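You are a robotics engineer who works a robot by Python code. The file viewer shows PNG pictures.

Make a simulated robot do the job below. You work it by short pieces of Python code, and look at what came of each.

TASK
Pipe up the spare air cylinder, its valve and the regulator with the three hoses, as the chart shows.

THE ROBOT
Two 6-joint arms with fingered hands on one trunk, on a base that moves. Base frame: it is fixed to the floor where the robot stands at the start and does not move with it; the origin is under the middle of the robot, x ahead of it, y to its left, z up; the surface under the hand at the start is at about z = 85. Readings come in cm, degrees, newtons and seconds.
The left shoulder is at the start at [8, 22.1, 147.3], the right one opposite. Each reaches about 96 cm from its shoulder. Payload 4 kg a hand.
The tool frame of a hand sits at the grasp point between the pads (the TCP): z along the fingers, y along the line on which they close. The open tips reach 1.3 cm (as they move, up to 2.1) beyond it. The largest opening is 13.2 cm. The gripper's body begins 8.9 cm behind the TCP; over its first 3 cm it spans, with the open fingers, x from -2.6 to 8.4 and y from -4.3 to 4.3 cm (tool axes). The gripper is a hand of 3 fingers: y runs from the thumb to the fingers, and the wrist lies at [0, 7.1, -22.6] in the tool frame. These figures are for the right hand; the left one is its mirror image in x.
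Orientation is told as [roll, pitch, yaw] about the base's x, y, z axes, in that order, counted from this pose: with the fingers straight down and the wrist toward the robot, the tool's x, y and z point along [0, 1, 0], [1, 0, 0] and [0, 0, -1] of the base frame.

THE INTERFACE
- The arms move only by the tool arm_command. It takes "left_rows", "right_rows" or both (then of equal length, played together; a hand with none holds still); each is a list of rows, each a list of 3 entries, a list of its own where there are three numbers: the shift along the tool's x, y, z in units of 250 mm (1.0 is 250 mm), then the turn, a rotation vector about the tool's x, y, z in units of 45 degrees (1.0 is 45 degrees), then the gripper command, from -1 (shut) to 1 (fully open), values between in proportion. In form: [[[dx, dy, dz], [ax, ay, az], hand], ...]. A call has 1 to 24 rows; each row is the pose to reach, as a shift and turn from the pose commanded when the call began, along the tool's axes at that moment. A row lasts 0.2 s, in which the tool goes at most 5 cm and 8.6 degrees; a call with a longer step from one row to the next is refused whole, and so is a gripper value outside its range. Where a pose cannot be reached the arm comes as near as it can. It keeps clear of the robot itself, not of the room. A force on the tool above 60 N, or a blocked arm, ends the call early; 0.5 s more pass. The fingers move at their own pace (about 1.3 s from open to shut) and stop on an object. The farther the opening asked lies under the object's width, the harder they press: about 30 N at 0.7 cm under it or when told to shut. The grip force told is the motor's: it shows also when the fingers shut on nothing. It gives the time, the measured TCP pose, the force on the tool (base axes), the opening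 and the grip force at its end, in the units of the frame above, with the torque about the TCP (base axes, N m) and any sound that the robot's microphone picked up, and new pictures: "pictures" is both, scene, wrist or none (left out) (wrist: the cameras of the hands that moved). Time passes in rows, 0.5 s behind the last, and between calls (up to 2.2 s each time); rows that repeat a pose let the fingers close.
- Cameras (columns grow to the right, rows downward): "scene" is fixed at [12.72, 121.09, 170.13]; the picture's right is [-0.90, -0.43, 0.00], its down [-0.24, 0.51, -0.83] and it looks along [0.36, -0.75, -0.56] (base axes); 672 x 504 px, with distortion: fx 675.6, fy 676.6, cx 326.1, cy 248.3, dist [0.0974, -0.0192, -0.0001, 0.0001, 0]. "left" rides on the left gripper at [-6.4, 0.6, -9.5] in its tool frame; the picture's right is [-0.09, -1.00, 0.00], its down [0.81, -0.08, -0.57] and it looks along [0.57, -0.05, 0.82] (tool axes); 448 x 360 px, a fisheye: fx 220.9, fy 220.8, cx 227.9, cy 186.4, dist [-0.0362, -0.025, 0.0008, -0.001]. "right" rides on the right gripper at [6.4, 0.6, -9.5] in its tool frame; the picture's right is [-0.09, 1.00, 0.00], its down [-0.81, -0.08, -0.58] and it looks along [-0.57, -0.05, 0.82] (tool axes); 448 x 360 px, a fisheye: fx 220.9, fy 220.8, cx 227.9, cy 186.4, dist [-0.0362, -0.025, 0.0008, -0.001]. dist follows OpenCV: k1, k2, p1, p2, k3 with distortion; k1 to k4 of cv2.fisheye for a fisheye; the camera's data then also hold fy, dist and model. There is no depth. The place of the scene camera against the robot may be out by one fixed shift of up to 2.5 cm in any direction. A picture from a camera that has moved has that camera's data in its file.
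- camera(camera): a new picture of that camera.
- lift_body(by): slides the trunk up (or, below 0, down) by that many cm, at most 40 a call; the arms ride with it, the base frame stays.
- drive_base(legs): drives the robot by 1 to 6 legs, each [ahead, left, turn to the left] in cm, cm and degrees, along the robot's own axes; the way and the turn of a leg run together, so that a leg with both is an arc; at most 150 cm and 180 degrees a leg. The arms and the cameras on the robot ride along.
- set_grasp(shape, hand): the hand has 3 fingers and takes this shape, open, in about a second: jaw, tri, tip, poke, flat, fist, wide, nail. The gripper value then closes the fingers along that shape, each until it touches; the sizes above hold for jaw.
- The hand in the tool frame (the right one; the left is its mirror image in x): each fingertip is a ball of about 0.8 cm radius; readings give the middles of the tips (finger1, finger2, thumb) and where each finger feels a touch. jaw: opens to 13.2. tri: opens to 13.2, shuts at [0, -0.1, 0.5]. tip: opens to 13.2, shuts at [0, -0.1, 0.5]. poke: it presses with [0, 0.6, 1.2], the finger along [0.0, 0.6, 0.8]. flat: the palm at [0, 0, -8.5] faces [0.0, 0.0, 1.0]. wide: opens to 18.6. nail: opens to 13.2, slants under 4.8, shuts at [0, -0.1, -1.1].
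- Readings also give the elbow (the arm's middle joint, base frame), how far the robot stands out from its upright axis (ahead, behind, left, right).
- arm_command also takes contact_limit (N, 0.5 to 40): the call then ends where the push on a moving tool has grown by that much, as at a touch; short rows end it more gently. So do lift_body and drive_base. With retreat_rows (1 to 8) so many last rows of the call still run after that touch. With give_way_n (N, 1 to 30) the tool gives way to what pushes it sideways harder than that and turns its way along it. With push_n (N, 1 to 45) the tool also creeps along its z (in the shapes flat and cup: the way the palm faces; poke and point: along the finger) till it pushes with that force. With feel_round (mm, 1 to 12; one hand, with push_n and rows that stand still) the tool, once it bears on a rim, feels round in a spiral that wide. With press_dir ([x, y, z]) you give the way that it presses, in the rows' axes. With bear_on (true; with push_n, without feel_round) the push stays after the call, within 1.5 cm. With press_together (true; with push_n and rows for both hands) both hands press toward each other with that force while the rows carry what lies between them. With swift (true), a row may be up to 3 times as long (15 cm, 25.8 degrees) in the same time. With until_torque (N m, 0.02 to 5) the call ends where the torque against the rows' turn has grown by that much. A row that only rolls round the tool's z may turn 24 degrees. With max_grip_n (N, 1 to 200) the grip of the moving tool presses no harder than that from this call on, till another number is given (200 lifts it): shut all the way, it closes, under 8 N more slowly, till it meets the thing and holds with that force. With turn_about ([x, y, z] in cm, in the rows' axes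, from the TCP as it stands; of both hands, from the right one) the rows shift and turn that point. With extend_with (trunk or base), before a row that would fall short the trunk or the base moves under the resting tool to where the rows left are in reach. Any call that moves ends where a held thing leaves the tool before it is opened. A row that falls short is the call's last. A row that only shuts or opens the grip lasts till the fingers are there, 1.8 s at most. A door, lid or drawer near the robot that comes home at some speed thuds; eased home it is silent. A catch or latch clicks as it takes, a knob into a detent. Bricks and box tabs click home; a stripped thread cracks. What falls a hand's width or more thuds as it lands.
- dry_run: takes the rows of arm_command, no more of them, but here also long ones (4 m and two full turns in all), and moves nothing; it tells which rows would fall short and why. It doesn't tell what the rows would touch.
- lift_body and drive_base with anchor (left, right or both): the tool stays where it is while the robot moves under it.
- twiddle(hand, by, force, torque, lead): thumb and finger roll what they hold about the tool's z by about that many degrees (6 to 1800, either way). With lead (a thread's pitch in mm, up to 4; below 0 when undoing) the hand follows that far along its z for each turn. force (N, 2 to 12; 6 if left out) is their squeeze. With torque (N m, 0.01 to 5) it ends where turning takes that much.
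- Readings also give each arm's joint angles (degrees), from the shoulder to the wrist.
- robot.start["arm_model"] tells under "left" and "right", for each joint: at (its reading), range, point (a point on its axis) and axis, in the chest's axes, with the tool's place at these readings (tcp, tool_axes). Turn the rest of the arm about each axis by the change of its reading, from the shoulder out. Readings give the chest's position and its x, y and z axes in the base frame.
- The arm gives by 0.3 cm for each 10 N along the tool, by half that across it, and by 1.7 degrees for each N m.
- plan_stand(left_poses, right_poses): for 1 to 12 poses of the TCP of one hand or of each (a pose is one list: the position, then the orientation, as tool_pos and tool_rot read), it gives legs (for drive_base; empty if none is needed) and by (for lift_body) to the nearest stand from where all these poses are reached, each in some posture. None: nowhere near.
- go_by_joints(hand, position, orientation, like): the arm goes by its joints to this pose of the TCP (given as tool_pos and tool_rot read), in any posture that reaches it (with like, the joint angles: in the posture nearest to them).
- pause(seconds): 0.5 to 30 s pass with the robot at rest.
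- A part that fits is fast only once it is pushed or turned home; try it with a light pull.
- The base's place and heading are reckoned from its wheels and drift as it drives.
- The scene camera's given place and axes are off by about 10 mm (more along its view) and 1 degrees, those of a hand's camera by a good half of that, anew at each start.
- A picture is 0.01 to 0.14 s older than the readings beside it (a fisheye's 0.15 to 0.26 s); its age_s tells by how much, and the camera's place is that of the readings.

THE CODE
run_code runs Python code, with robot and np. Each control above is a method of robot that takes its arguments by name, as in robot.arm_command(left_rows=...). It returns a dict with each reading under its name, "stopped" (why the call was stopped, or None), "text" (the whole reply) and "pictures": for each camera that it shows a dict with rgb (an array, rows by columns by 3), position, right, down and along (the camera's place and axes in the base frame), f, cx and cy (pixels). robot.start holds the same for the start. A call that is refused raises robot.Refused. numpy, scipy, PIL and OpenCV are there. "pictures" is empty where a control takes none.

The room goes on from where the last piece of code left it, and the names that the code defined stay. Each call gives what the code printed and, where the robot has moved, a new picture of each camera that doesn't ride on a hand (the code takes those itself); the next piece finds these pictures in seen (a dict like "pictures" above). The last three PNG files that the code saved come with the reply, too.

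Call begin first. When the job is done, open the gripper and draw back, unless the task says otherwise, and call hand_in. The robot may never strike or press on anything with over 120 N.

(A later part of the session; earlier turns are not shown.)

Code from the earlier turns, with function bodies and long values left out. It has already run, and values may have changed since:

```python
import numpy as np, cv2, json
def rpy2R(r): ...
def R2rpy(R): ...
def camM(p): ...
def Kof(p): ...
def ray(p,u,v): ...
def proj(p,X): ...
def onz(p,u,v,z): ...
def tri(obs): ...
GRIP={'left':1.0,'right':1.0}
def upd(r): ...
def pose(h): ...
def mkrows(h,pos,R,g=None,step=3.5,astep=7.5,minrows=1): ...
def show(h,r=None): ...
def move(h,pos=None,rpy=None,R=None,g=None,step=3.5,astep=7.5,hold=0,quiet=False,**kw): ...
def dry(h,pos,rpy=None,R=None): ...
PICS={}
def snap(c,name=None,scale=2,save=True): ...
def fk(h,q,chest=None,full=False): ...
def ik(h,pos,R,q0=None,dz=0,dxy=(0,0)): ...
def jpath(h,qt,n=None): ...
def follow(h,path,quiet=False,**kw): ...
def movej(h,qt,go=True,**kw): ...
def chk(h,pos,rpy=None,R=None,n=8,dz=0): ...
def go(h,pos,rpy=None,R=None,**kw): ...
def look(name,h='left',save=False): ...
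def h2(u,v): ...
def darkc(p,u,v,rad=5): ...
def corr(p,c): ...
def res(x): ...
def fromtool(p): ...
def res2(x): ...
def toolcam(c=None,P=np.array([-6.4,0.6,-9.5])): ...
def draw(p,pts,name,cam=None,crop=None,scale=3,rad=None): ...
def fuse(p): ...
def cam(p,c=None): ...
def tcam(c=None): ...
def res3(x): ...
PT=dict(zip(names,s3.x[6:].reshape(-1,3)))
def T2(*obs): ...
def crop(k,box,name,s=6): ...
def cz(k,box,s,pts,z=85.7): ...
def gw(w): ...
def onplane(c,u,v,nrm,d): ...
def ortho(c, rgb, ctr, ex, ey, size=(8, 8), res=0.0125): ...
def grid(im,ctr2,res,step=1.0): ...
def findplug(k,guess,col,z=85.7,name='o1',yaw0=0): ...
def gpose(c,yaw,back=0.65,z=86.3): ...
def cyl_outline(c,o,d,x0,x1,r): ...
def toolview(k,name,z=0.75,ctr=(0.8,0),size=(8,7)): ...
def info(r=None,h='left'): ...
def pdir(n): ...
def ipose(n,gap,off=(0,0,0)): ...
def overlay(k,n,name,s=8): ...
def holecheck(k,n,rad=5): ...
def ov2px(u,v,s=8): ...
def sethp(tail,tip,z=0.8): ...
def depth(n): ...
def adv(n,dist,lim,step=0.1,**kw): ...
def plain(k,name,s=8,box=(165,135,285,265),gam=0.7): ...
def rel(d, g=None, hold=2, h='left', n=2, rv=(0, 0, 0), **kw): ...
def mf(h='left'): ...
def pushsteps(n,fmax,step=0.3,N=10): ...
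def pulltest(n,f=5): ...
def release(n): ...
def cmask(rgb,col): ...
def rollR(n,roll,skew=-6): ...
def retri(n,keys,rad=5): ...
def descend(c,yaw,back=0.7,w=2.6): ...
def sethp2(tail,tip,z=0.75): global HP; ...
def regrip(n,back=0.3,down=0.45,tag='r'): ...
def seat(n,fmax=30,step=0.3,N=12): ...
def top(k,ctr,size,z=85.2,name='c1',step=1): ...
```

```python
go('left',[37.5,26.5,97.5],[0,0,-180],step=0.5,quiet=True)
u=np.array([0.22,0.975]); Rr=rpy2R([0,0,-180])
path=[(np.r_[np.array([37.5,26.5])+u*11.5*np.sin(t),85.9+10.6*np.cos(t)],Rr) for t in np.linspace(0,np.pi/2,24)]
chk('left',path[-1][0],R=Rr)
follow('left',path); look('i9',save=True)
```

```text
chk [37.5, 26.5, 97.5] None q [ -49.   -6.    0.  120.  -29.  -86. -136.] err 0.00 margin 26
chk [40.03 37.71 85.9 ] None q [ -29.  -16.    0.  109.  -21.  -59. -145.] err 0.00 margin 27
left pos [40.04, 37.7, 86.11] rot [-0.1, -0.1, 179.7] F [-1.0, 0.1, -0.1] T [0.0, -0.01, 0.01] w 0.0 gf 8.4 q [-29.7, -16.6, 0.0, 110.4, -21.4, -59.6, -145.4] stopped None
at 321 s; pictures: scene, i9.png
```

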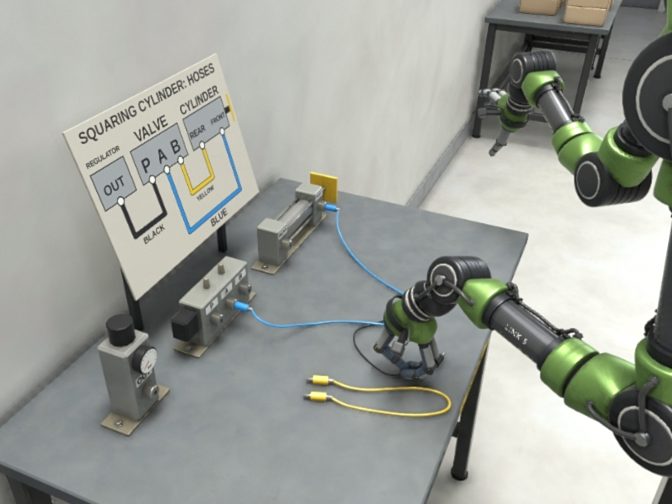

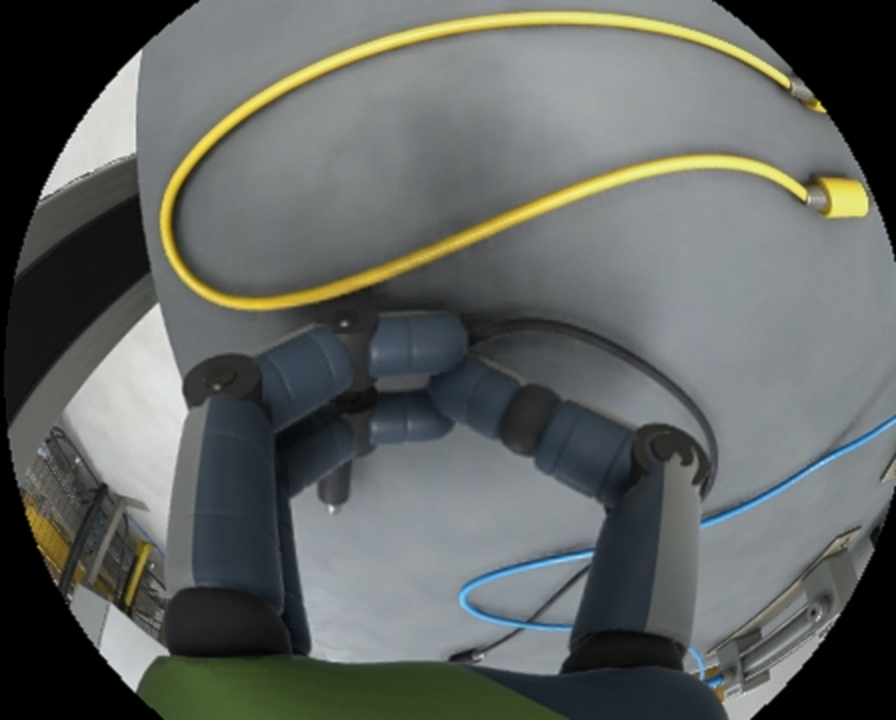

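```python
rel([0,0,-0.5]); rel([0,0,0],g=gw(3),hold=3)
p,R=pose('left'); move('left',p+[0,0,3],step=0.8); move('left',p+[0,-4,9],step=2)
r=upd(robot.set_grasp(shape='jaw',hand='left')); GRIP['left']=1.
look('j0',save=True)
go('left',[50,42,94],[0,0,-120])
P_,R_=gpose((52.7,46),20,z=90); go('left',P_,R=R_,g=gw(6)); look('j1',save=True)
c,yaw=findplug('j1',(52.7,46),'yellow',yaw0=20,name='o1')
```

```text
left pos [40.01, 37.81, 85.56] rot [0.0, -0.1, 179.7] F [-0.7, -0.4, 0.9] T [0.02, 0.01, 0.0] w 0.0 gf 8.3 q [-29.5, -16.6, 0.0, 109.6, -21.6, -58.6, -145.1] stopped None
{'left_mean force': [0.29, 0.0, -0.09], 'left_gripper_width': 0.0, 'left_grip_force': 8.3, 'left_fingertips': [[-1.14, 0.44, -0.97], [1.15, 0.47, -1.02], [0.06, -0.46, -1.02]]} []
left pos [40.01, 37.82, 85.54] rot [0.0, -0.1, 179.7] F [-1.2, -0.6, -0.2] T [-0.01, 0.01, -0.03] w 2.98 gf 0.1 q [-29.6, -16.6, 0.0, 109.5, -21.6, -58.6, -145.1] stopped None
{'left_mean force': [0.08, 0.25, 0.08], 'left_gripper_width': 2.98, 'left_grip_force': 0.1, 'left_fingertips': [[-1.27, 2.32, -1.06], [1.15, 2.29, -1.07], [-0.05, -2.45, -1.21]]} []
left pos [40.08, 37.73, 88.54] rot [0.0, -0.1, 179.7] F [0.6, 1.2, -0.3] T [0.03, 0.0, 0.02] w 2.98 gf 0.1 q [-29.6, -16.7, 0.0, 114.5, -20.6, -63.2, -147.0] stopped None
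left pos [39.93, 33.82, 94.54] rot [-0.1, 0.0, 179.7] F [0.6, -0.2, 0.1] T [0.0, 0.01, 0.02] w 2.98 gf 0.0 q [-36.5, -12.3, 0.0, 120.9, -23.1, -75.7, -144.7] stopped None
chk [50, 42, 94] None q [ -22.    5.    0.  102.  -40.  -98. -107.] err 0.00 margin 17
left pos [50.03, 42.08, 94.01] rot [-0.2, 0.0, -119.7] F [0.9, -0.2, -0.9] T [0.04, -0.01, -0.02] w 13.18 gf 0.1 q [-22.5, 4.1, 0.0, 103.3, -40.2, -98.8, -106.6] stopped None
chk [52.11 45.73 90.  ] None q [ -15.   14.    0.   84.  -36. -118.  -67.] err 0.00 margin -3
Traceback (most recent call last):
  File "code53", line 7, in <module>
    P_,R_=gpose((52.7,46),20,z=90); go('left',P_,R=R_,g=gw(6)); look('j1',save=True)
                                    ~~^^^^^^^^^^^^^^^^^^^^^^^^
  File "code9", line 5, in go
    if e>0.3 or m<1: raise Exception('out of reach')
                     ^^^^^^^^^^^^^^^^^^^^^^^^^^^^^^^
Exception: out of reach
at 331 s; pictures: scene, j0.png
```

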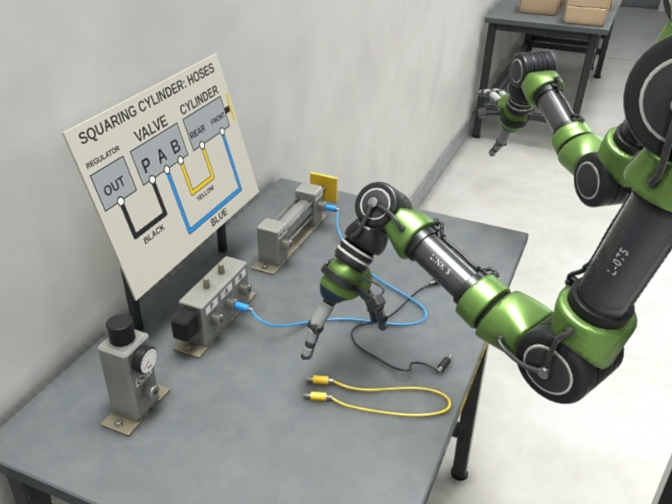

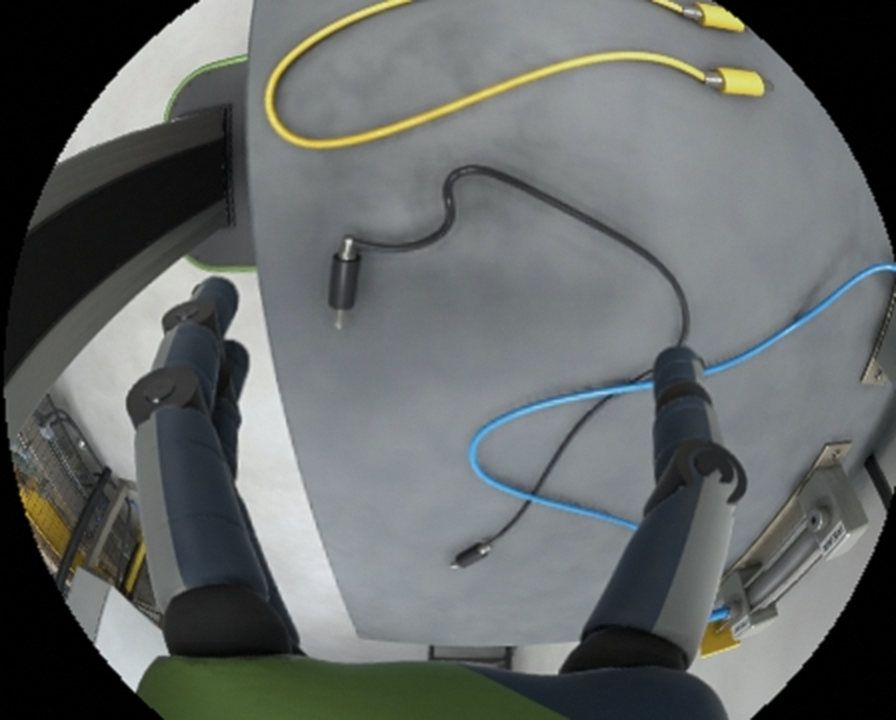

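```python
r=upd(robot.drive_base(legs=[[2,-29,0.3]])); print(r['robot x, y, heading'],r['stopped']); show('left')
go('left',[58,26,92],[0,0,-105])
go('left',[64,22,92],[0,0,-95]); look('k1',save=True)
go('left',[63,32,92],[0,0,-100]); look('k2',save=True)
XR=retri('REAR',['k1','k2'],5)
P_,R_=gpose((52.7,46),20,z=90); go('left',P_,R=R_,g=gw(6)); look('j1')
c,yaw=findplug('j1',(52.7,46),'yellow',yaw0=20,name='o1')
```

```text
[3.29, 0.47, 0.1] None
left pos [52.16, 13.34, 94.13] rot [-0.2, 0.0, -119.7] F [-0.6, 0.4, 0.3] T [0.0, -0.03, 0.0] w 13.18 gf 0.1 q [-22.5, 4.2, 0.0, 103.2, -40.2, -98.7, -106.7] stopped None
chk [58, 26, 92] None q [  -4.   11.    0.   90.  -39.  -92. -106.] err 0.00 margin 17
left pos [58.06, 26.03, 92.02] rot [-0.1, -0.1, -104.8] F [0.1, -0.3, 0.0] T [-0.03, -0.01, -0.01] w 13.18 gf 0.0 q [-4.4, 10.7, 0.0, 91.5, -39.2, -92.7, -105.8] stopped None
chk [64, 22, 92] None q [ -8.  24.   0.  73. -40. -97. -92.] err 0.00 margin 18
left pos [63.91, 22.1, 92.06] rot [0.0, 0.1, -94.9] F [-0.1, 1.2, 0.3] T [-0.02, 0.0, 0.03] w 13.18 gf 0.1 q [-8.4, 22.6, 0.0, 74.7, -40.4, -97.7, -92.0] stopped None
chk [63, 32, 92] None q [   3.   20.    0.   78.  -39.  -88. -105.] err 0.00 margin 19
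left pos [62.92, 31.95, 91.86] rot [0.2, 0.1, -100.1] F [-0.3, 0.5, 0.5] T [-0.04, -0.01, 0.01] w 13.18 gf 0.1 q [2.6, 19.0, 0.0, 79.8, -38.9, -88.5, -105.2] stopped None
k1 [174.13 258.35] [174.86 260.29]
k2 [105.81 261.49] [111.92 258.57]
REAR [75.56 16.97 89.38] was [74.06 17.35 90.54] [0.31 0.31]
chk [52.11 45.73 90.  ] None q [ 21.  13.   0.  85. -40. -96. -96.] err 0.00 margin 19
left pos [52.31, 45.72, 89.92] rot [0.1, 0.0, -70.3] F [0.5, 0.1, -0.4] T [-0.01, -0.01, -0.01] w 6.03 gf 0.0 q [20.8, 12.4, 0.0, 85.9, -40.2, -95.5, -96.0] stopped None
plug [53.07 45.95] 20.3 size 3.02 1.47
at 341 s; pictures: scene, k1.png, k2.png, o1.png
```

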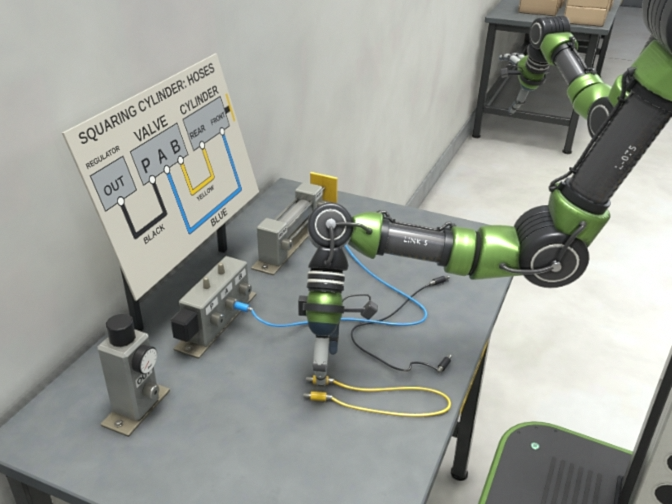

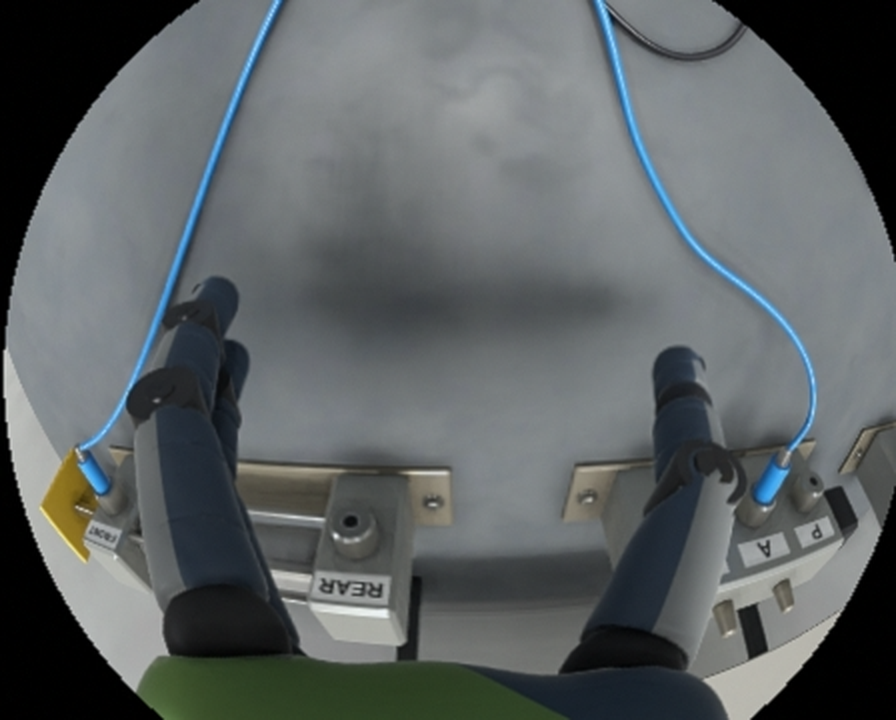

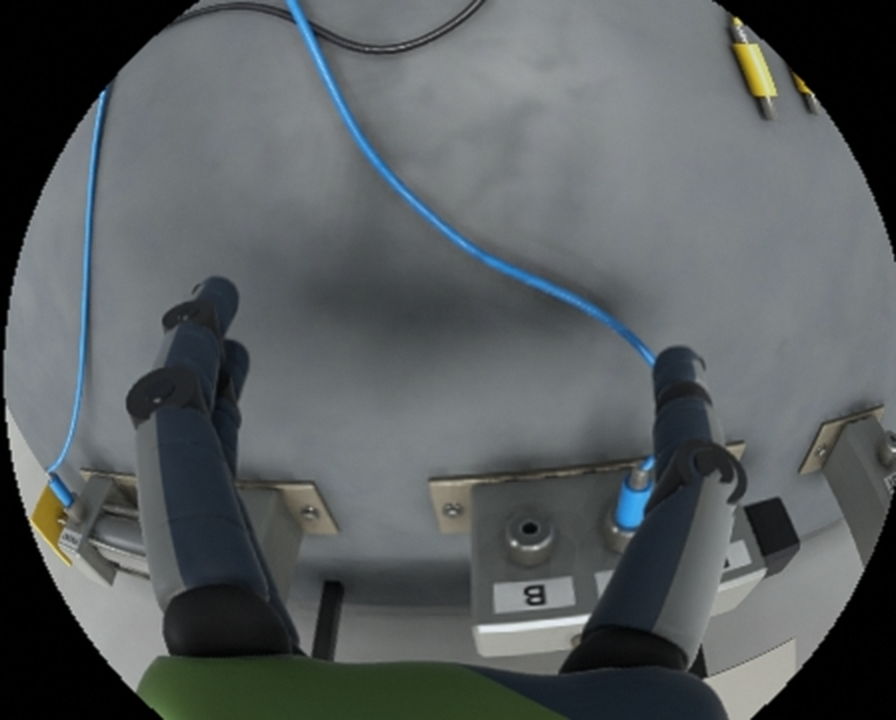

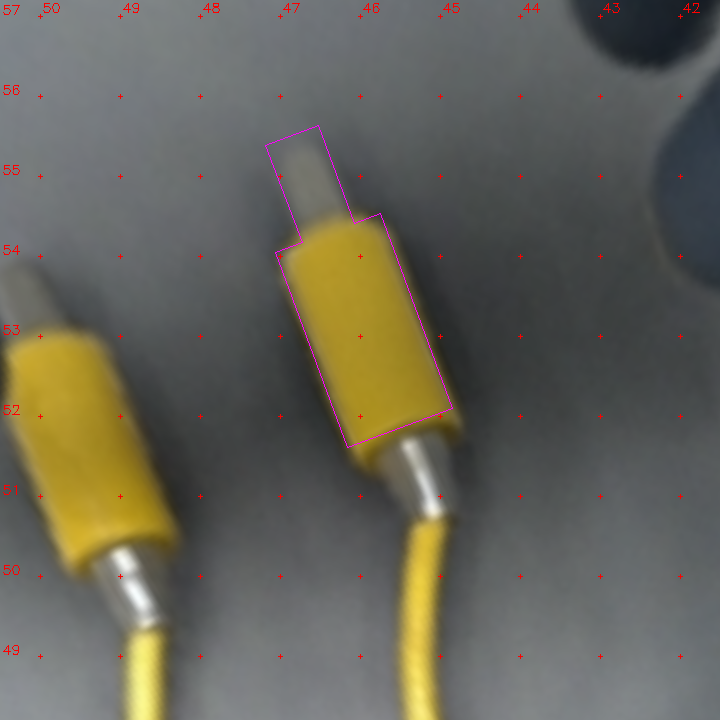

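```python
def holez(k,n,rad=5,z=90.48):
    c=cam(PICS[k]); uv=proj(c,PT[n])[0]; u,v=darkc(PICS[k],*uv,rad); X=onz(c,u,v,z); print(k,n,uv,np.round([u,v],1),X,'shift',X-PT[n]); return X
holez('k1','REAR'); holez('k2','B'); holez('k1','P',3)
print('s1',T2(('k1',587,498),('k2',452,511))[0]-PT['s1'],'s2',T2(('k1',433,502),('k2',309,513))[0]-PT['s2'])
def grab(tag):
    rel([0,0,-0.04],g=-1,hold=5,max_grip_n=12)
    look(tag+'a'); plain(tag+'a','c1')
    p,R=pose('left')
    move('left',p+[0,0,2],step=0.5,quiet=True); move('left',p+[0,0,5],step=1); info()
    look(tag+'b'); plain(tag+'b','c2')
descend(np.array([52.85,45.87]),20.3,back=0.35,w=2.5)
look('j2'); toolview('j2','v0')
```

```text
k1 REAR [174.13 258.35] [174.9 260.3] [74.48 17.33 90.48] shift [ 0.42 -0.01 -0.06]
k2 B [264.98 261.84] [264.5 263.8] [73.95 34.84 90.48] shift [ 0.39 -0.03 -0.03]
k1 P [407.44 238.46] [406.3 240.3] [73.66 44.85 90.48] shift [ 0.32 -0.01  0.02]
s1 [ 0.09 -0.05  0.19] s2 [ 0.07 -0.    0.18]
left pos [52.38, 45.66, 87.59] rot [0.1, 0.1, -69.8] F [0.3, -0.1, -0.1] T [0.02, 0.0, -0.02] w 2.61 gf 0.1 q [20.5, 12.8, 0.0, 81.4, -40.1, -92.8, -92.9] stopped None
left pos [52.64, 45.74, 86.46] rot [0.0, 0.2, -69.2] F [-0.1, 0.2, 0.2] T [0.05, 0.02, -0.06] w 2.65 gf 0.0 q [20.6, 13.3, 0.0, 78.8, -40.2, -91.5, -91.2] stopped stopped in row 12 (left hand): the force on the tool changed by as much as was asked; the commanded pose now lies on the row's line, as far along as the tool got
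{'left_gripper_width': 2.65, 'left_grip_force': 0.0, 'left_fingertips': [[-1.2, 2.02, 0.51], [1.21, 2.02, 0.55], [-0.04, -2.09, 0.37]], 'left_touch': [None, None, [-0.05, -2.33, 1.38]]} ["stopped in row 12 (left hand): the force on the tool changed by as much as was asked; the commanded pose now lies on the row's line, as far along as the tool got"]
at 348 s; pictures: scene, v0.png
```

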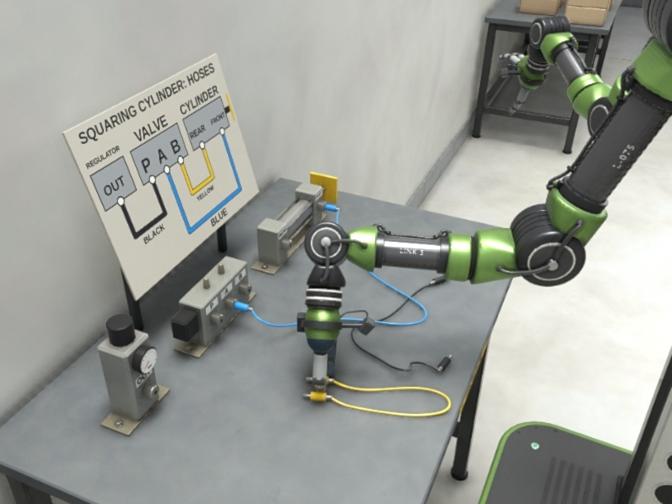

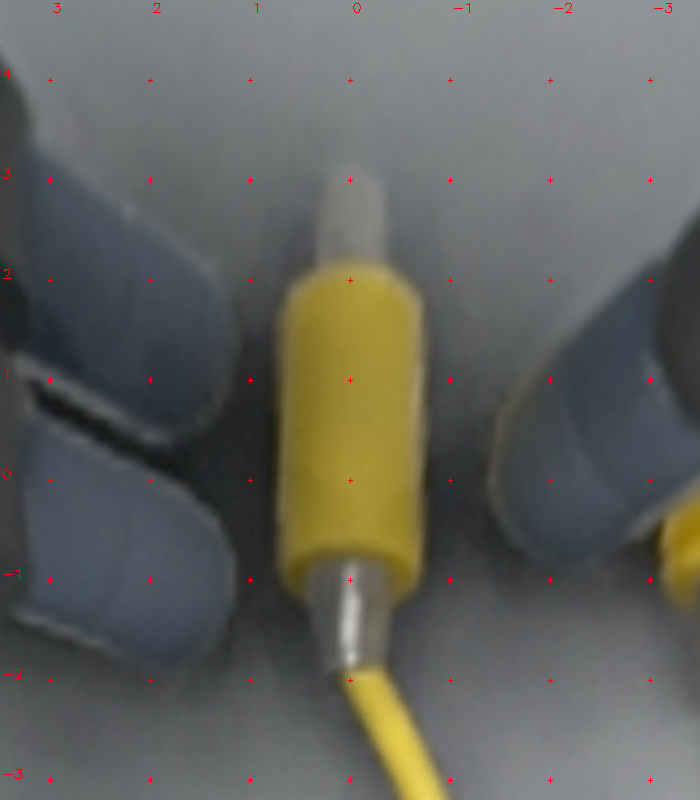

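```python
for n in PT: PT[n]=PT[n]+[0.3,-0.03,0.03]
grab('j3')
```

```text
left pos [52.56, 45.75, 86.56] rot [0.0, 0.2, -69.2] F [0.7, 0.8, 1.3] T [0.04, 0.02, -0.02] w 0.83 gf 12.4 q [20.6, 13.3, 0.0, 78.8, -40.1, -91.6, -91.2] stopped None
{'left_mean force': [-0.34, 0.6, 2.51], 'left_gripper_width': 0.83, 'left_grip_force': 12.4, 'left_fingertips': [[-1.25, 1.23, 0.44], [1.21, 1.24, 0.48], [-0.05, -1.2, 0.4]], 'left_touch': [[-0.89, 0.85, 0.57], [1.06, 0.69, 0.59], [0.07, -0.7, 0.6]]} []
left pos [52.64, 45.67, 91.67] rot [0.0, 0.1, -69.2] F [0.4, 0.1, 0.6] T [-0.04, -0.02, 0.01] w 0.9 gf 8.2 q [20.4, 13.4, 0.0, 87.4, -40.6, -98.2, -96.7] stopped None
{'left_gripper_width': 0.9, 'left_grip_force': 8.2, 'left_fingertips': [[-1.25, 1.23, 0.44], [1.21, 1.24, 0.48], [-0.05, -1.2, 0.4]], 'left_touch': [[-0.82, 0.82, 0.56], [1.03, 0.64, 0.61], [-0.02, -0.66, 0.58]]} []
at 354 s; pictures: scene, c1.png, c2.png
```

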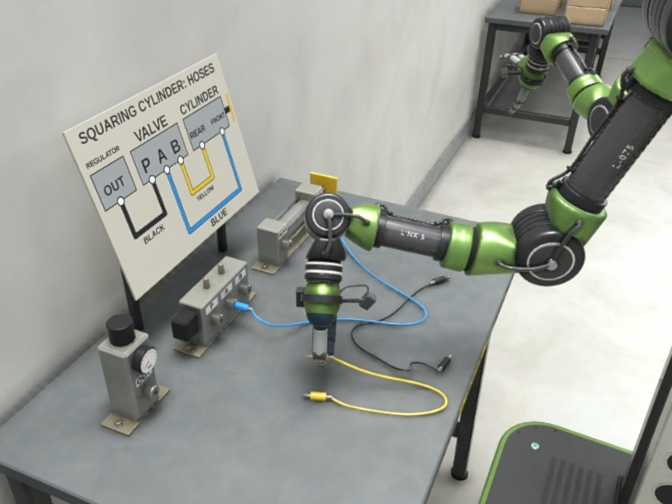

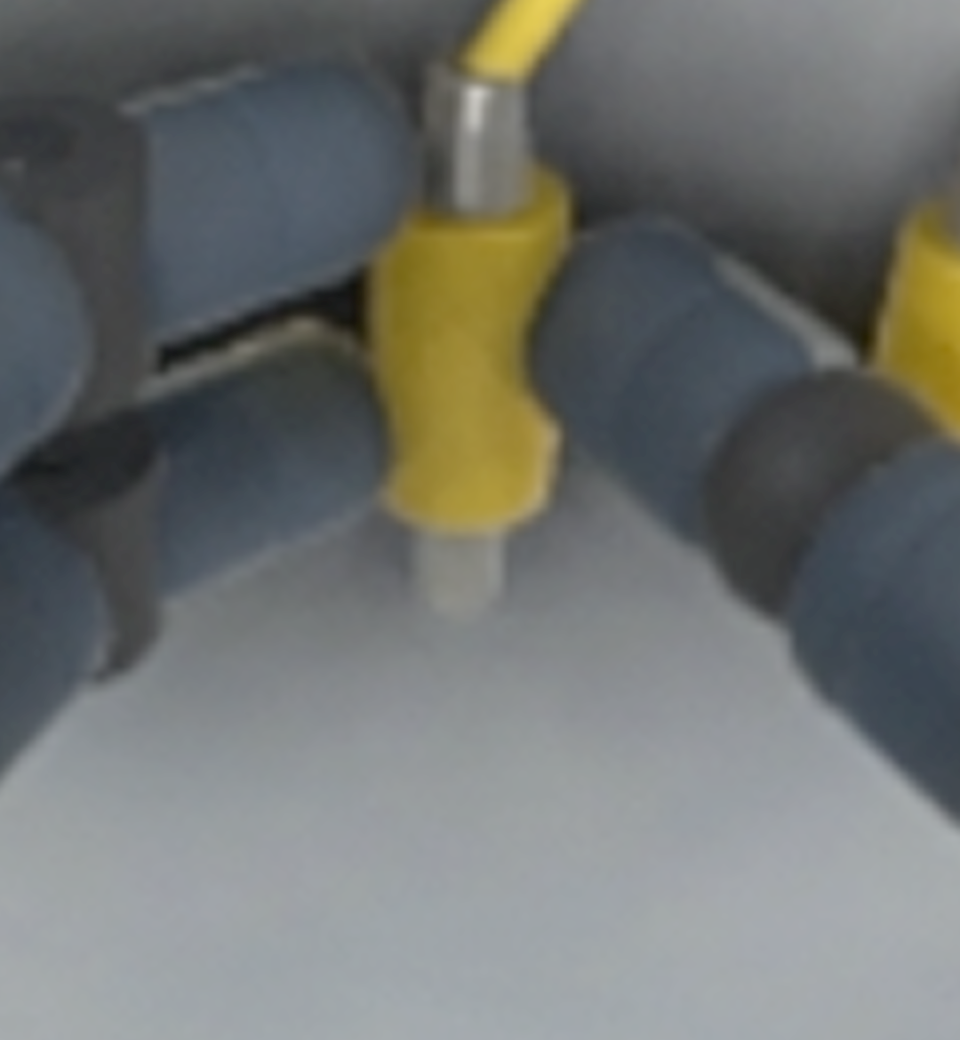

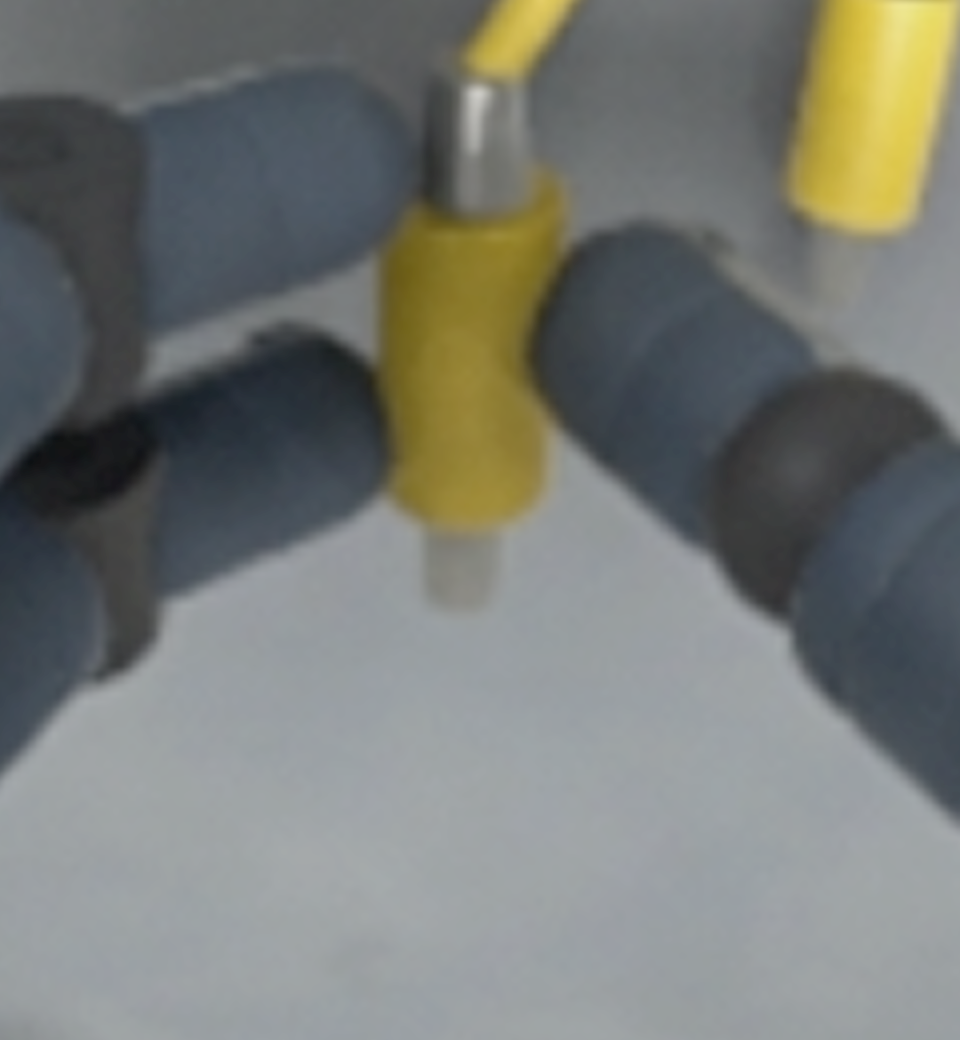

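```python
sethp2((479,72),(459,612))
P_,R_=ipose('REAR',1.2)
go('left',[61,40,95],[0,0,-85],step=2)
go('left',[67,26,93],R=R_,step=2)
go('left',P_+[0,-3,0.3],R=R_,step=1.5)
go('left',P_,R=R_,step=1)
look('j4',save=True); overlay('j4','REAR','v1'); holecheck('j4','REAR',4); info()
```

```text
tail [-1.85  0.03  0.75] tip [ 3.13 -0.22  0.75] len 4.99 skew -2.8
chk [61, 40, 95] None q [  12.   22.    0.   81.  -40.  -95. -103.] err 0.00 margin 17
left pos [60.85, 39.98, 94.89] rot [-0.2, -0.4, -85.1] F [-0.5, 0.7, -1.2] T [0.01, 0.0, 0.0] w 0.9 gf 8.3 q [11.8, 21.2, 0.0, 81.9, -39.5, -95.9, -103.7] stopped None
chk [67, 26, 93] None q [ -4.  29.   0.  66. -40. -96. -91.] err 0.00 margin 19
left pos [67.11, 25.99, 92.93] rot [0.0, 0.0, -90.9] F [-0.6, 0.2, -0.1] T [0.0, 0.01, 0.0] w 0.89 gf 8.0 q [-3.8, 28.4, 0.0, 67.3, -40.2, -96.1, -91.4] stopped None
chk [70.03 14.1  91.62] None q [-15.  40.   0.  44. -39. -95. -76.] err 0.00 margin 19
left pos [69.89, 14.21, 91.5] rot [0.0, 0.0, -90.9] F [0.1, 0.0, 0.3] T [0.01, 0.04, -0.01] w 0.89 gf 8.7 q [-14.9, 38.9, 0.0, 47.3, -38.9, -95.9, -76.7] stopped None
chk [70.03 17.1  91.32] None q [-12.  39.   0.  47. -39. -94. -79.] err 0.00 margin 20
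left pos [70.0, 17.03, 91.4] rot [-0.2, 0.2, -90.5] F [-0.6, -0.7, -0.6] T [-0.02, 0.01, -0.01] w 0.89 gf 8.2 q [-12.2, 37.8, 0.0, 48.9, -39.2, -95.0, -78.9] stopped None
hole px [221.2 221. ] pred [222.3 222.2] hole [74.36 17.23 90.45] gap 1.16 hole - axis [ 0.   -0.03 -0.19] dir [ 1.    0.04 -0.  ]
{'left_mean force': [0.03, -0.05, -0.19], 'left_gripper_width': 0.89, 'left_grip_force': 8.2, 'left_fingertips': [[-1.25, 1.23, 0.44], [1.21, 1.24, 0.48], [-0.05, -1.2, 0.4]], 'left_touch': [[-0.72, 0.81, 0.61], [1.05, 0.74, 0.63], [0.02, -0.64, 0.6]]} []
at 362 s; pictures: scene, j4.png, v1.png
```

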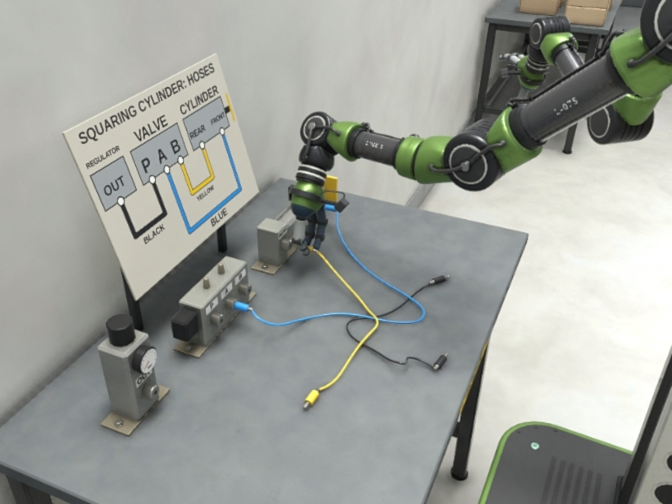

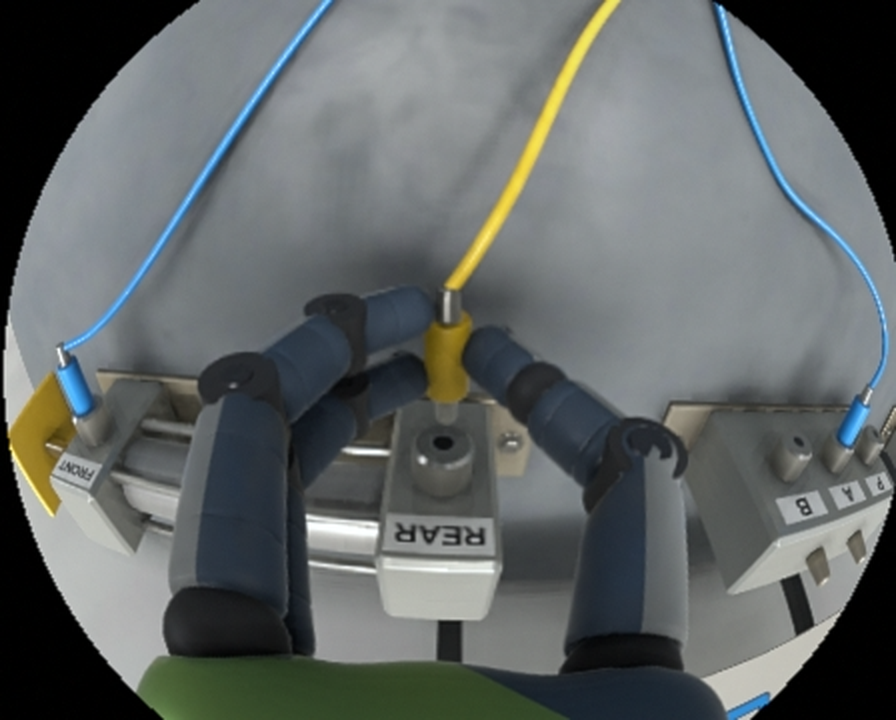

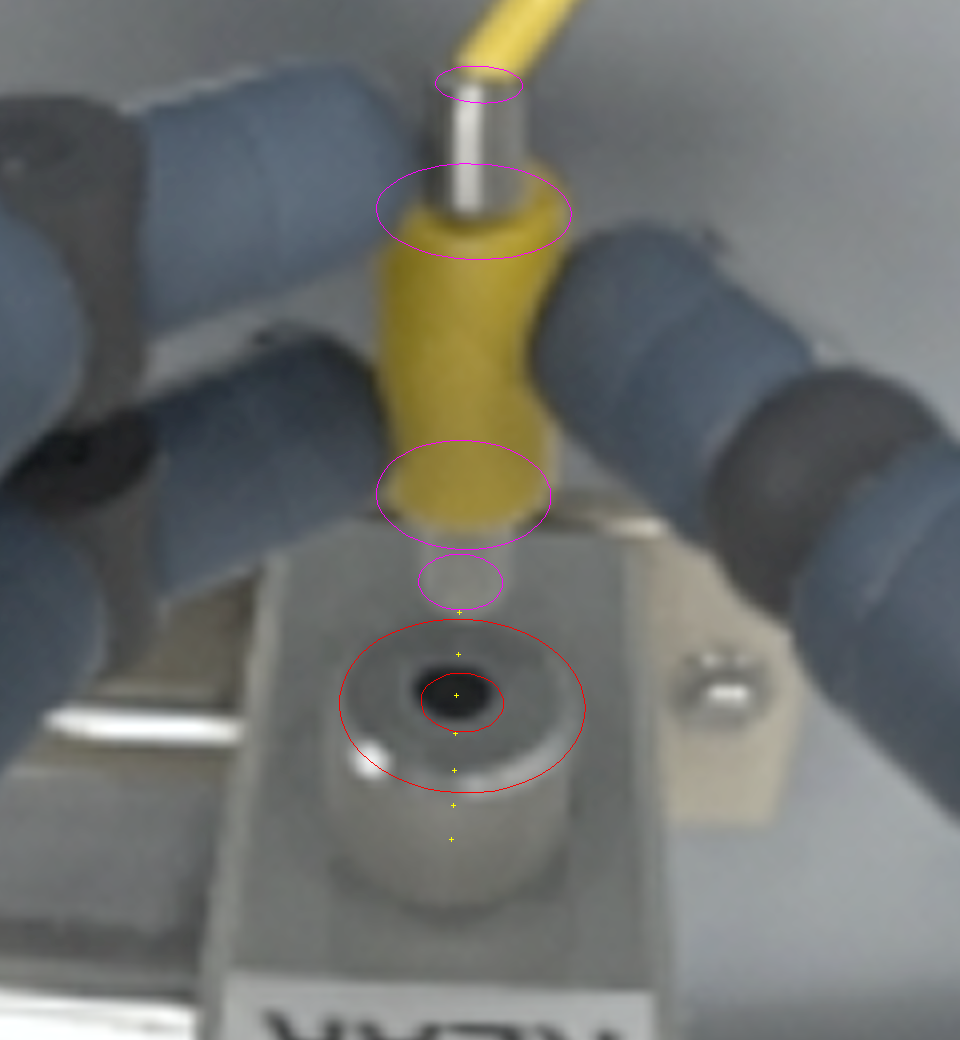

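```python
sethp2((479,72),(465,614))
rel([0.3,-0.09,-0.14])
look('j5'); overlay('j5','REAR','v0'); holecheck('j5','REAR',4)
adv('REAR',2.0,4)
look('j6'); overlay('j6','REAR','v1')
```

```text
tail [-1.85  0.03  0.75] tip [ 3.15 -0.27  0.75] len 5.01 skew -3.4
left pos [70.48, 16.96, 91.34] rot [-0.2, 0.3, -90.5] F [-0.3, -0.9, -1.1] T [-0.03, -0.01, 0.02] w 0.89 gf 8.1 q [-12.2, 38.7, 0.0, 47.1, -39.2, -94.3, -78.3] stopped None
{'left_mean force': [0.31, 0.11, -0.24], 'left_gripper_width': 0.89, 'left_grip_force': 8.1, 'left_fingertips': [[-1.25, 1.23, 0.44], [1.21, 1.24, 0.48], [-0.05, -1.2, 0.4]], 'left_touch': [[-0.83, 0.82, 0.61], [1.06, 0.71, 0.63], [-0.02, -0.56, 0.58]]} []
hole px [222.5 219.6] pred [224.1 220.2] hole [74.36 17.21 90.52] gap 0.78 hole - axis [ 0.   -0.    0.02] dir [ 1.    0.05 -0.  ]
left pos [71.93, 17.0, 91.28] rot [-0.2, 0.3, -90.5] F [-1.5, 0.0, 1.0] T [-0.03, -0.01, -0.02] w 0.85 gf 11.9 q [-11.9, 42.7, 0.0, 39.8, -39.1, -91.6, -76.5] stopped stopped in row 17 (left hand): the force on the tool changed by as much as was asked; the commanded pose now lies on the row's line, as far along as the tool got
{'left_gripper_width': 0.85, 'left_grip_force': 11.9, 'left_fingertips': [[-1.25, 1.23, 0.44], [1.22, 1.2, 0.54], [-0.01, -1.11, 0.34]], 'left_touch': [[-0.79, 0.79, 0.58], [1.11, 0.75, 0.58], [0.15, -0.61, 0.64]]} ["stopped in row 17 (left hand): the force on the tool changed by as much as was asked; the commanded pose now lies on the row's line, as far along as the tool got"]
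depth 0.72 off [ 0.   -0.1  -0.05]
at 368 s; pictures: scene, v0.png, v1.png
```

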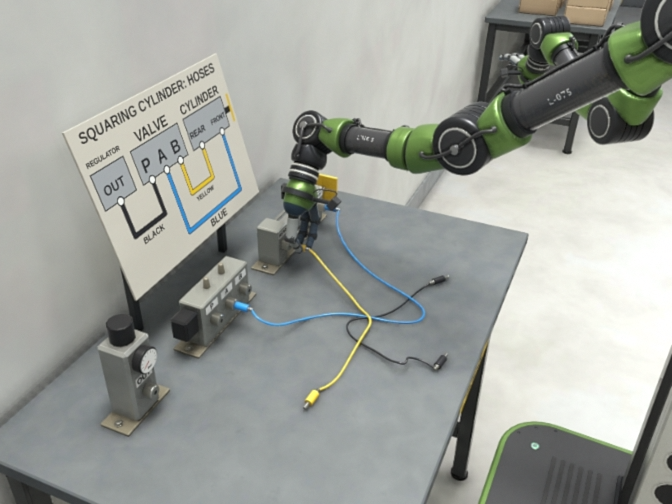

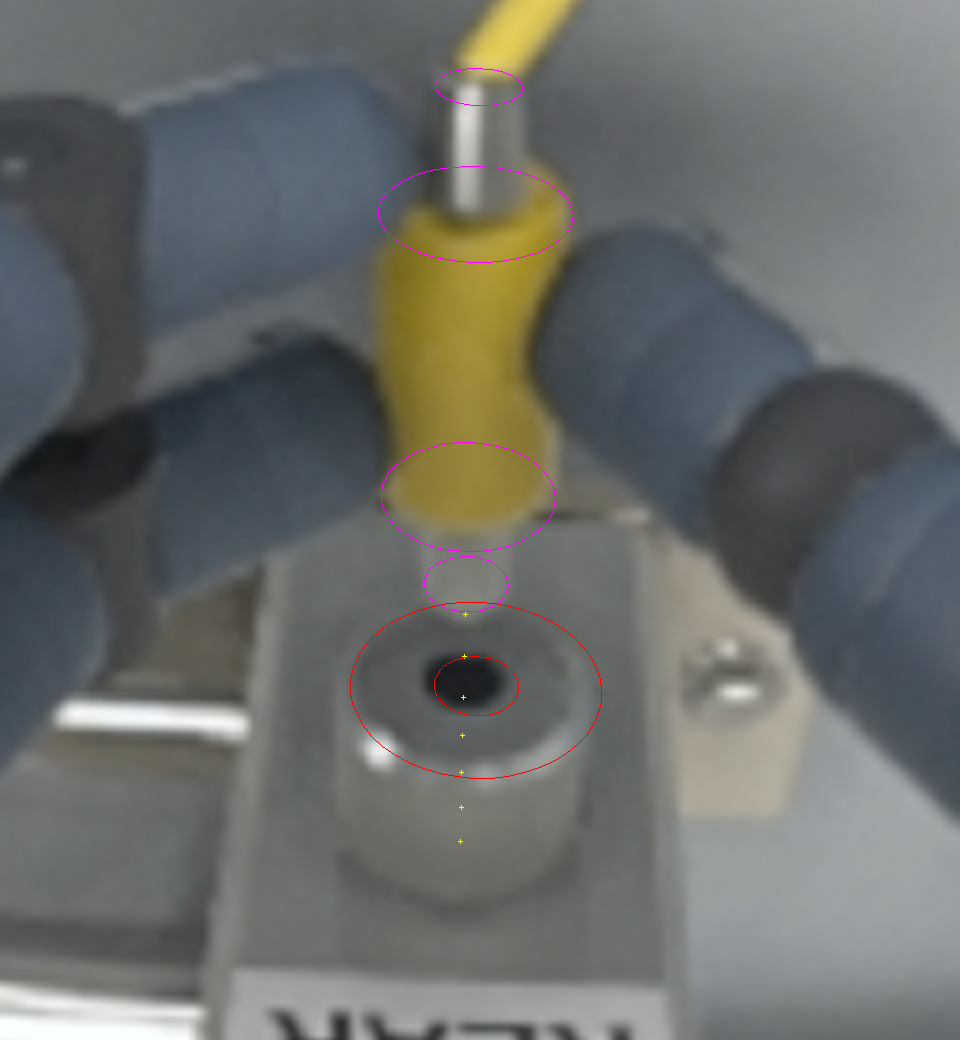

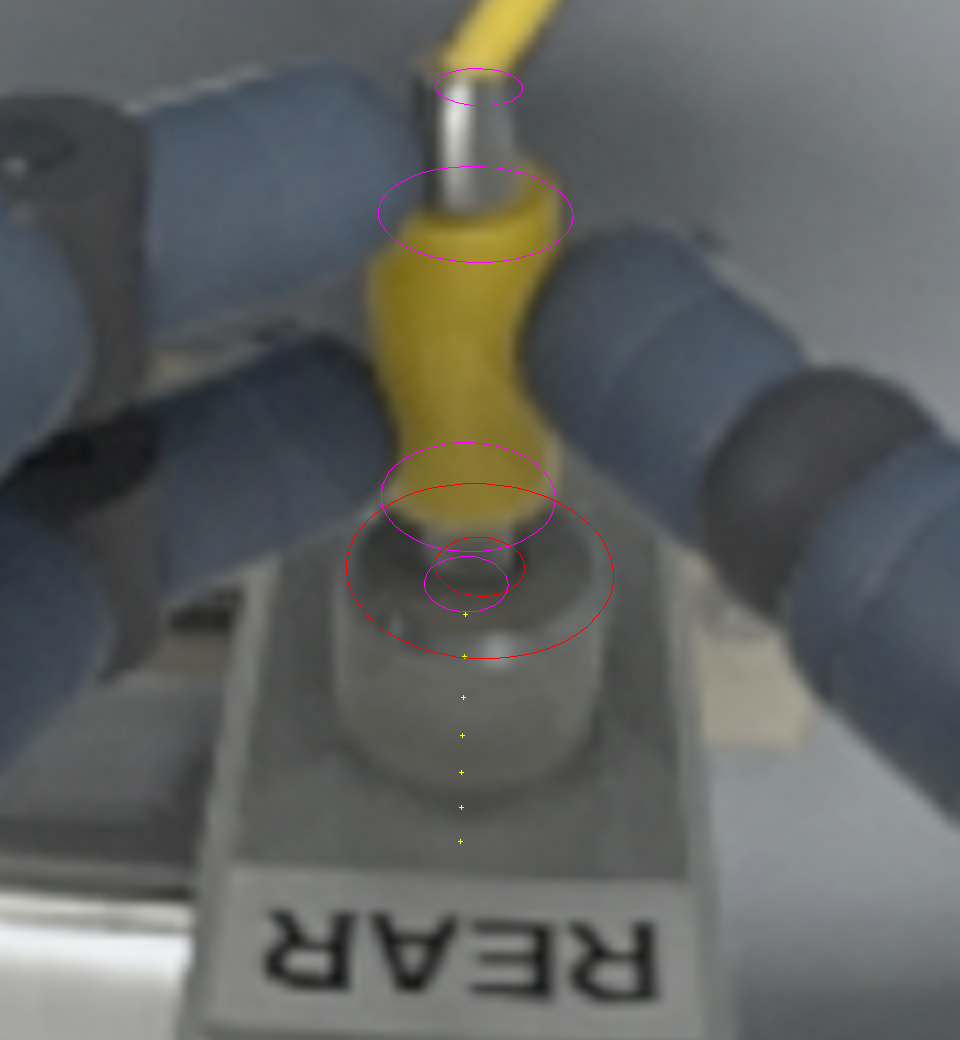

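```python
pushsteps('REAR',8.5,step=0.2); info(); depth('REAR')
look('j7'); overlay('j7','REAR','v1')
```

```text
[71.96, 17.0, 91.28] [-0.3, 0.2, -90.6] F [-4.52 -0.69  0.16] T [0.0, -0.01, 0.01] gf 11.9 []
[72.01, 17.1, 91.31] [-0.3, 0.3, -90.6] F [-5.5   0.12  0.43] T [-0.02, 0.01, -0.05] gf 12.3 []
[72.04, 17.09, 91.31] [-0.6, 0.1, -90.4] F [-7.48  0.09  1.38] T [0.02, 0.03, -0.02] gf 11.8 []
[72.24, 16.92, 91.24] [-0.7, 0.1, -90.4] F [-10.58   0.23   1.34] T [0.03, 0.03, -0.05] gf 12.0 []
{'left_mean force': [-10.58, 0.23, 1.34], 'left_gripper_width': 0.78, 'left_grip_force': 12.0, 'left_fingertips': [[-1.25, 1.23, 0.44], [1.22, 1.2, 0.54], [0.02, -1.16, 0.38]], 'left_touch': [[-0.9, 0.8, 0.6], [1.06, 0.58, 0.62], [0.12, -0.62, 0.62]]} []
depth 1.02 off [ 0.01 -0.19 -0.12]
at 373 s; pictures: scene, v1.png
```

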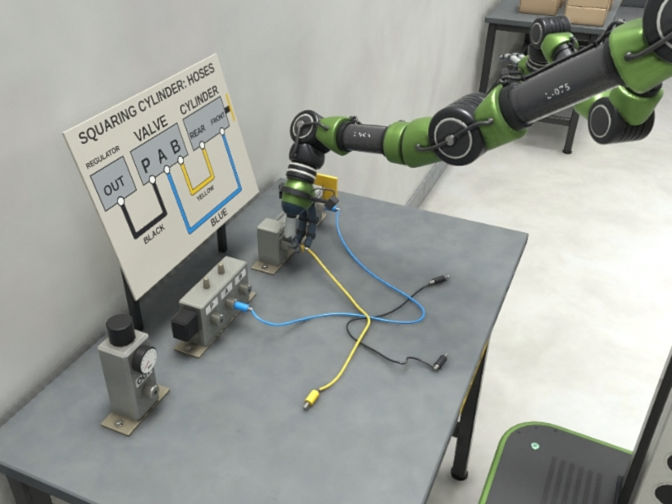

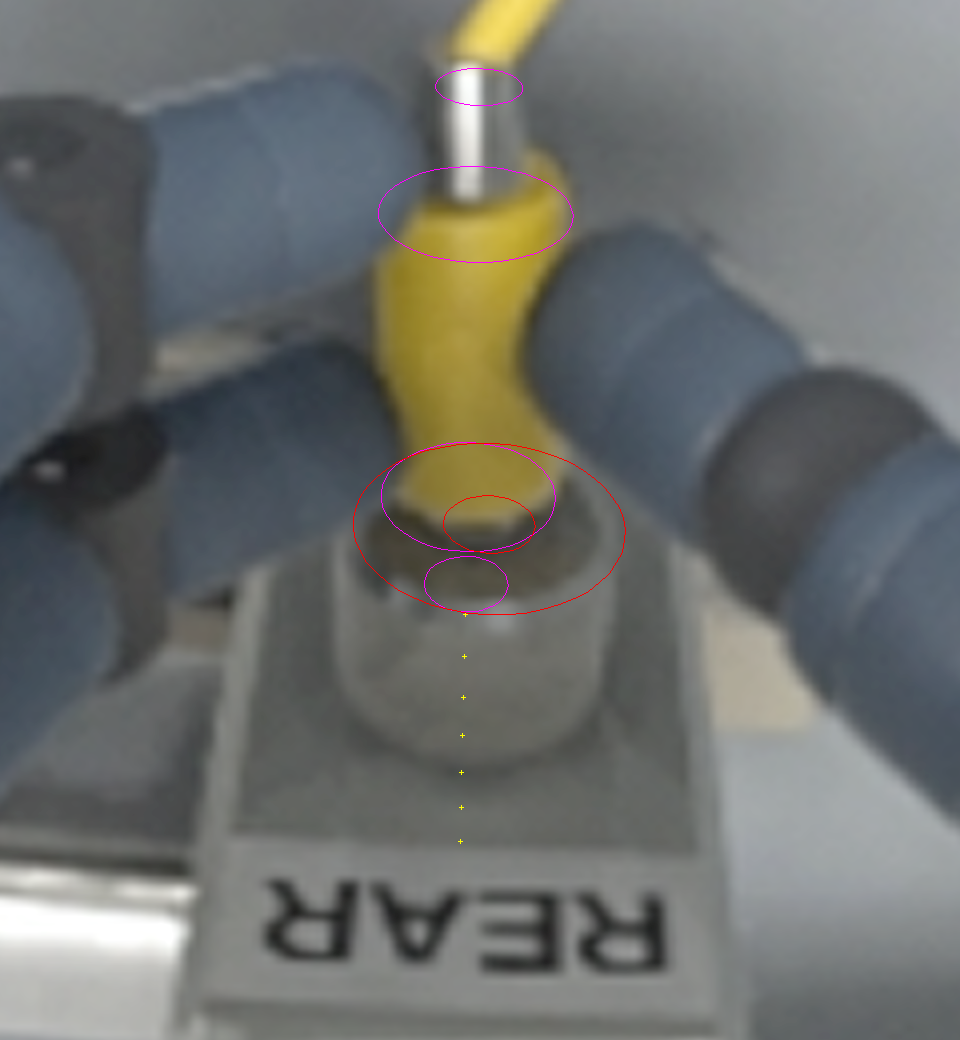

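```python
regrip('REAR',back=0.3,down=0.38)
```

```text
left pos [72.2, 16.93, 91.24] rot [-0.5, 0.1, -90.5] F [-4.5, 0.6, 1.3] T [0.01, 0.0, -0.06] w 0.78 gf 12.1 q [-11.8, 44.4, 0.0, 36.6, -39.2, -90.5, -75.7] stopped None
{'left_gripper_width': 0.78, 'left_grip_force': 12.1, 'left_fingertips': [[-1.18, 1.21, 0.48], [1.22, 1.2, 0.54], [0.02, -1.16, 0.38]], 'left_touch': [[-0.81, 0.75, 0.61], [1.11, 0.6, 0.6], [0.07, -0.6, 0.64]]} []
left pos [72.2, 16.9, 91.25] rot [-0.5, 0.2, -90.5] F [0.8, -0.7, 0.4] T [0.0, 0.0, -0.01] w 2.17 gf 0.1 q [-11.9, 44.1, 0.0, 37.1, -39.2, -90.8, -75.9] stopped None
{'left_mean force': [-0.53, 0.28, 0.29], 'left_gripper_width': 2.17, 'left_grip_force': 0.1, 'left_fingertips': [[-1.19, 1.94, 0.47], [1.15, 1.93, 0.55], [0.05, -1.95, 0.41]]} []
left pos [71.98, 16.93, 90.92] rot [0.1, 0.2, -90.4] F [0.2, 0.5, 0.4] T [0.04, -0.02, -0.03] w 2.17 gf 0.1 q [-12.0, 43.2, 0.0, 38.2, -39.2, -90.6, -75.6] stopped None
{'left_mean force': [0.0, 0.0, -0.14], 'left_gripper_width': 2.17, 'left_grip_force': 0.1, 'left_fingertips': [[-1.19, 1.94, 0.47], [1.15, 1.93, 0.55], [0.05, -1.95, 0.41]]} []
at 378 s; pictures: scene, c1.png
```

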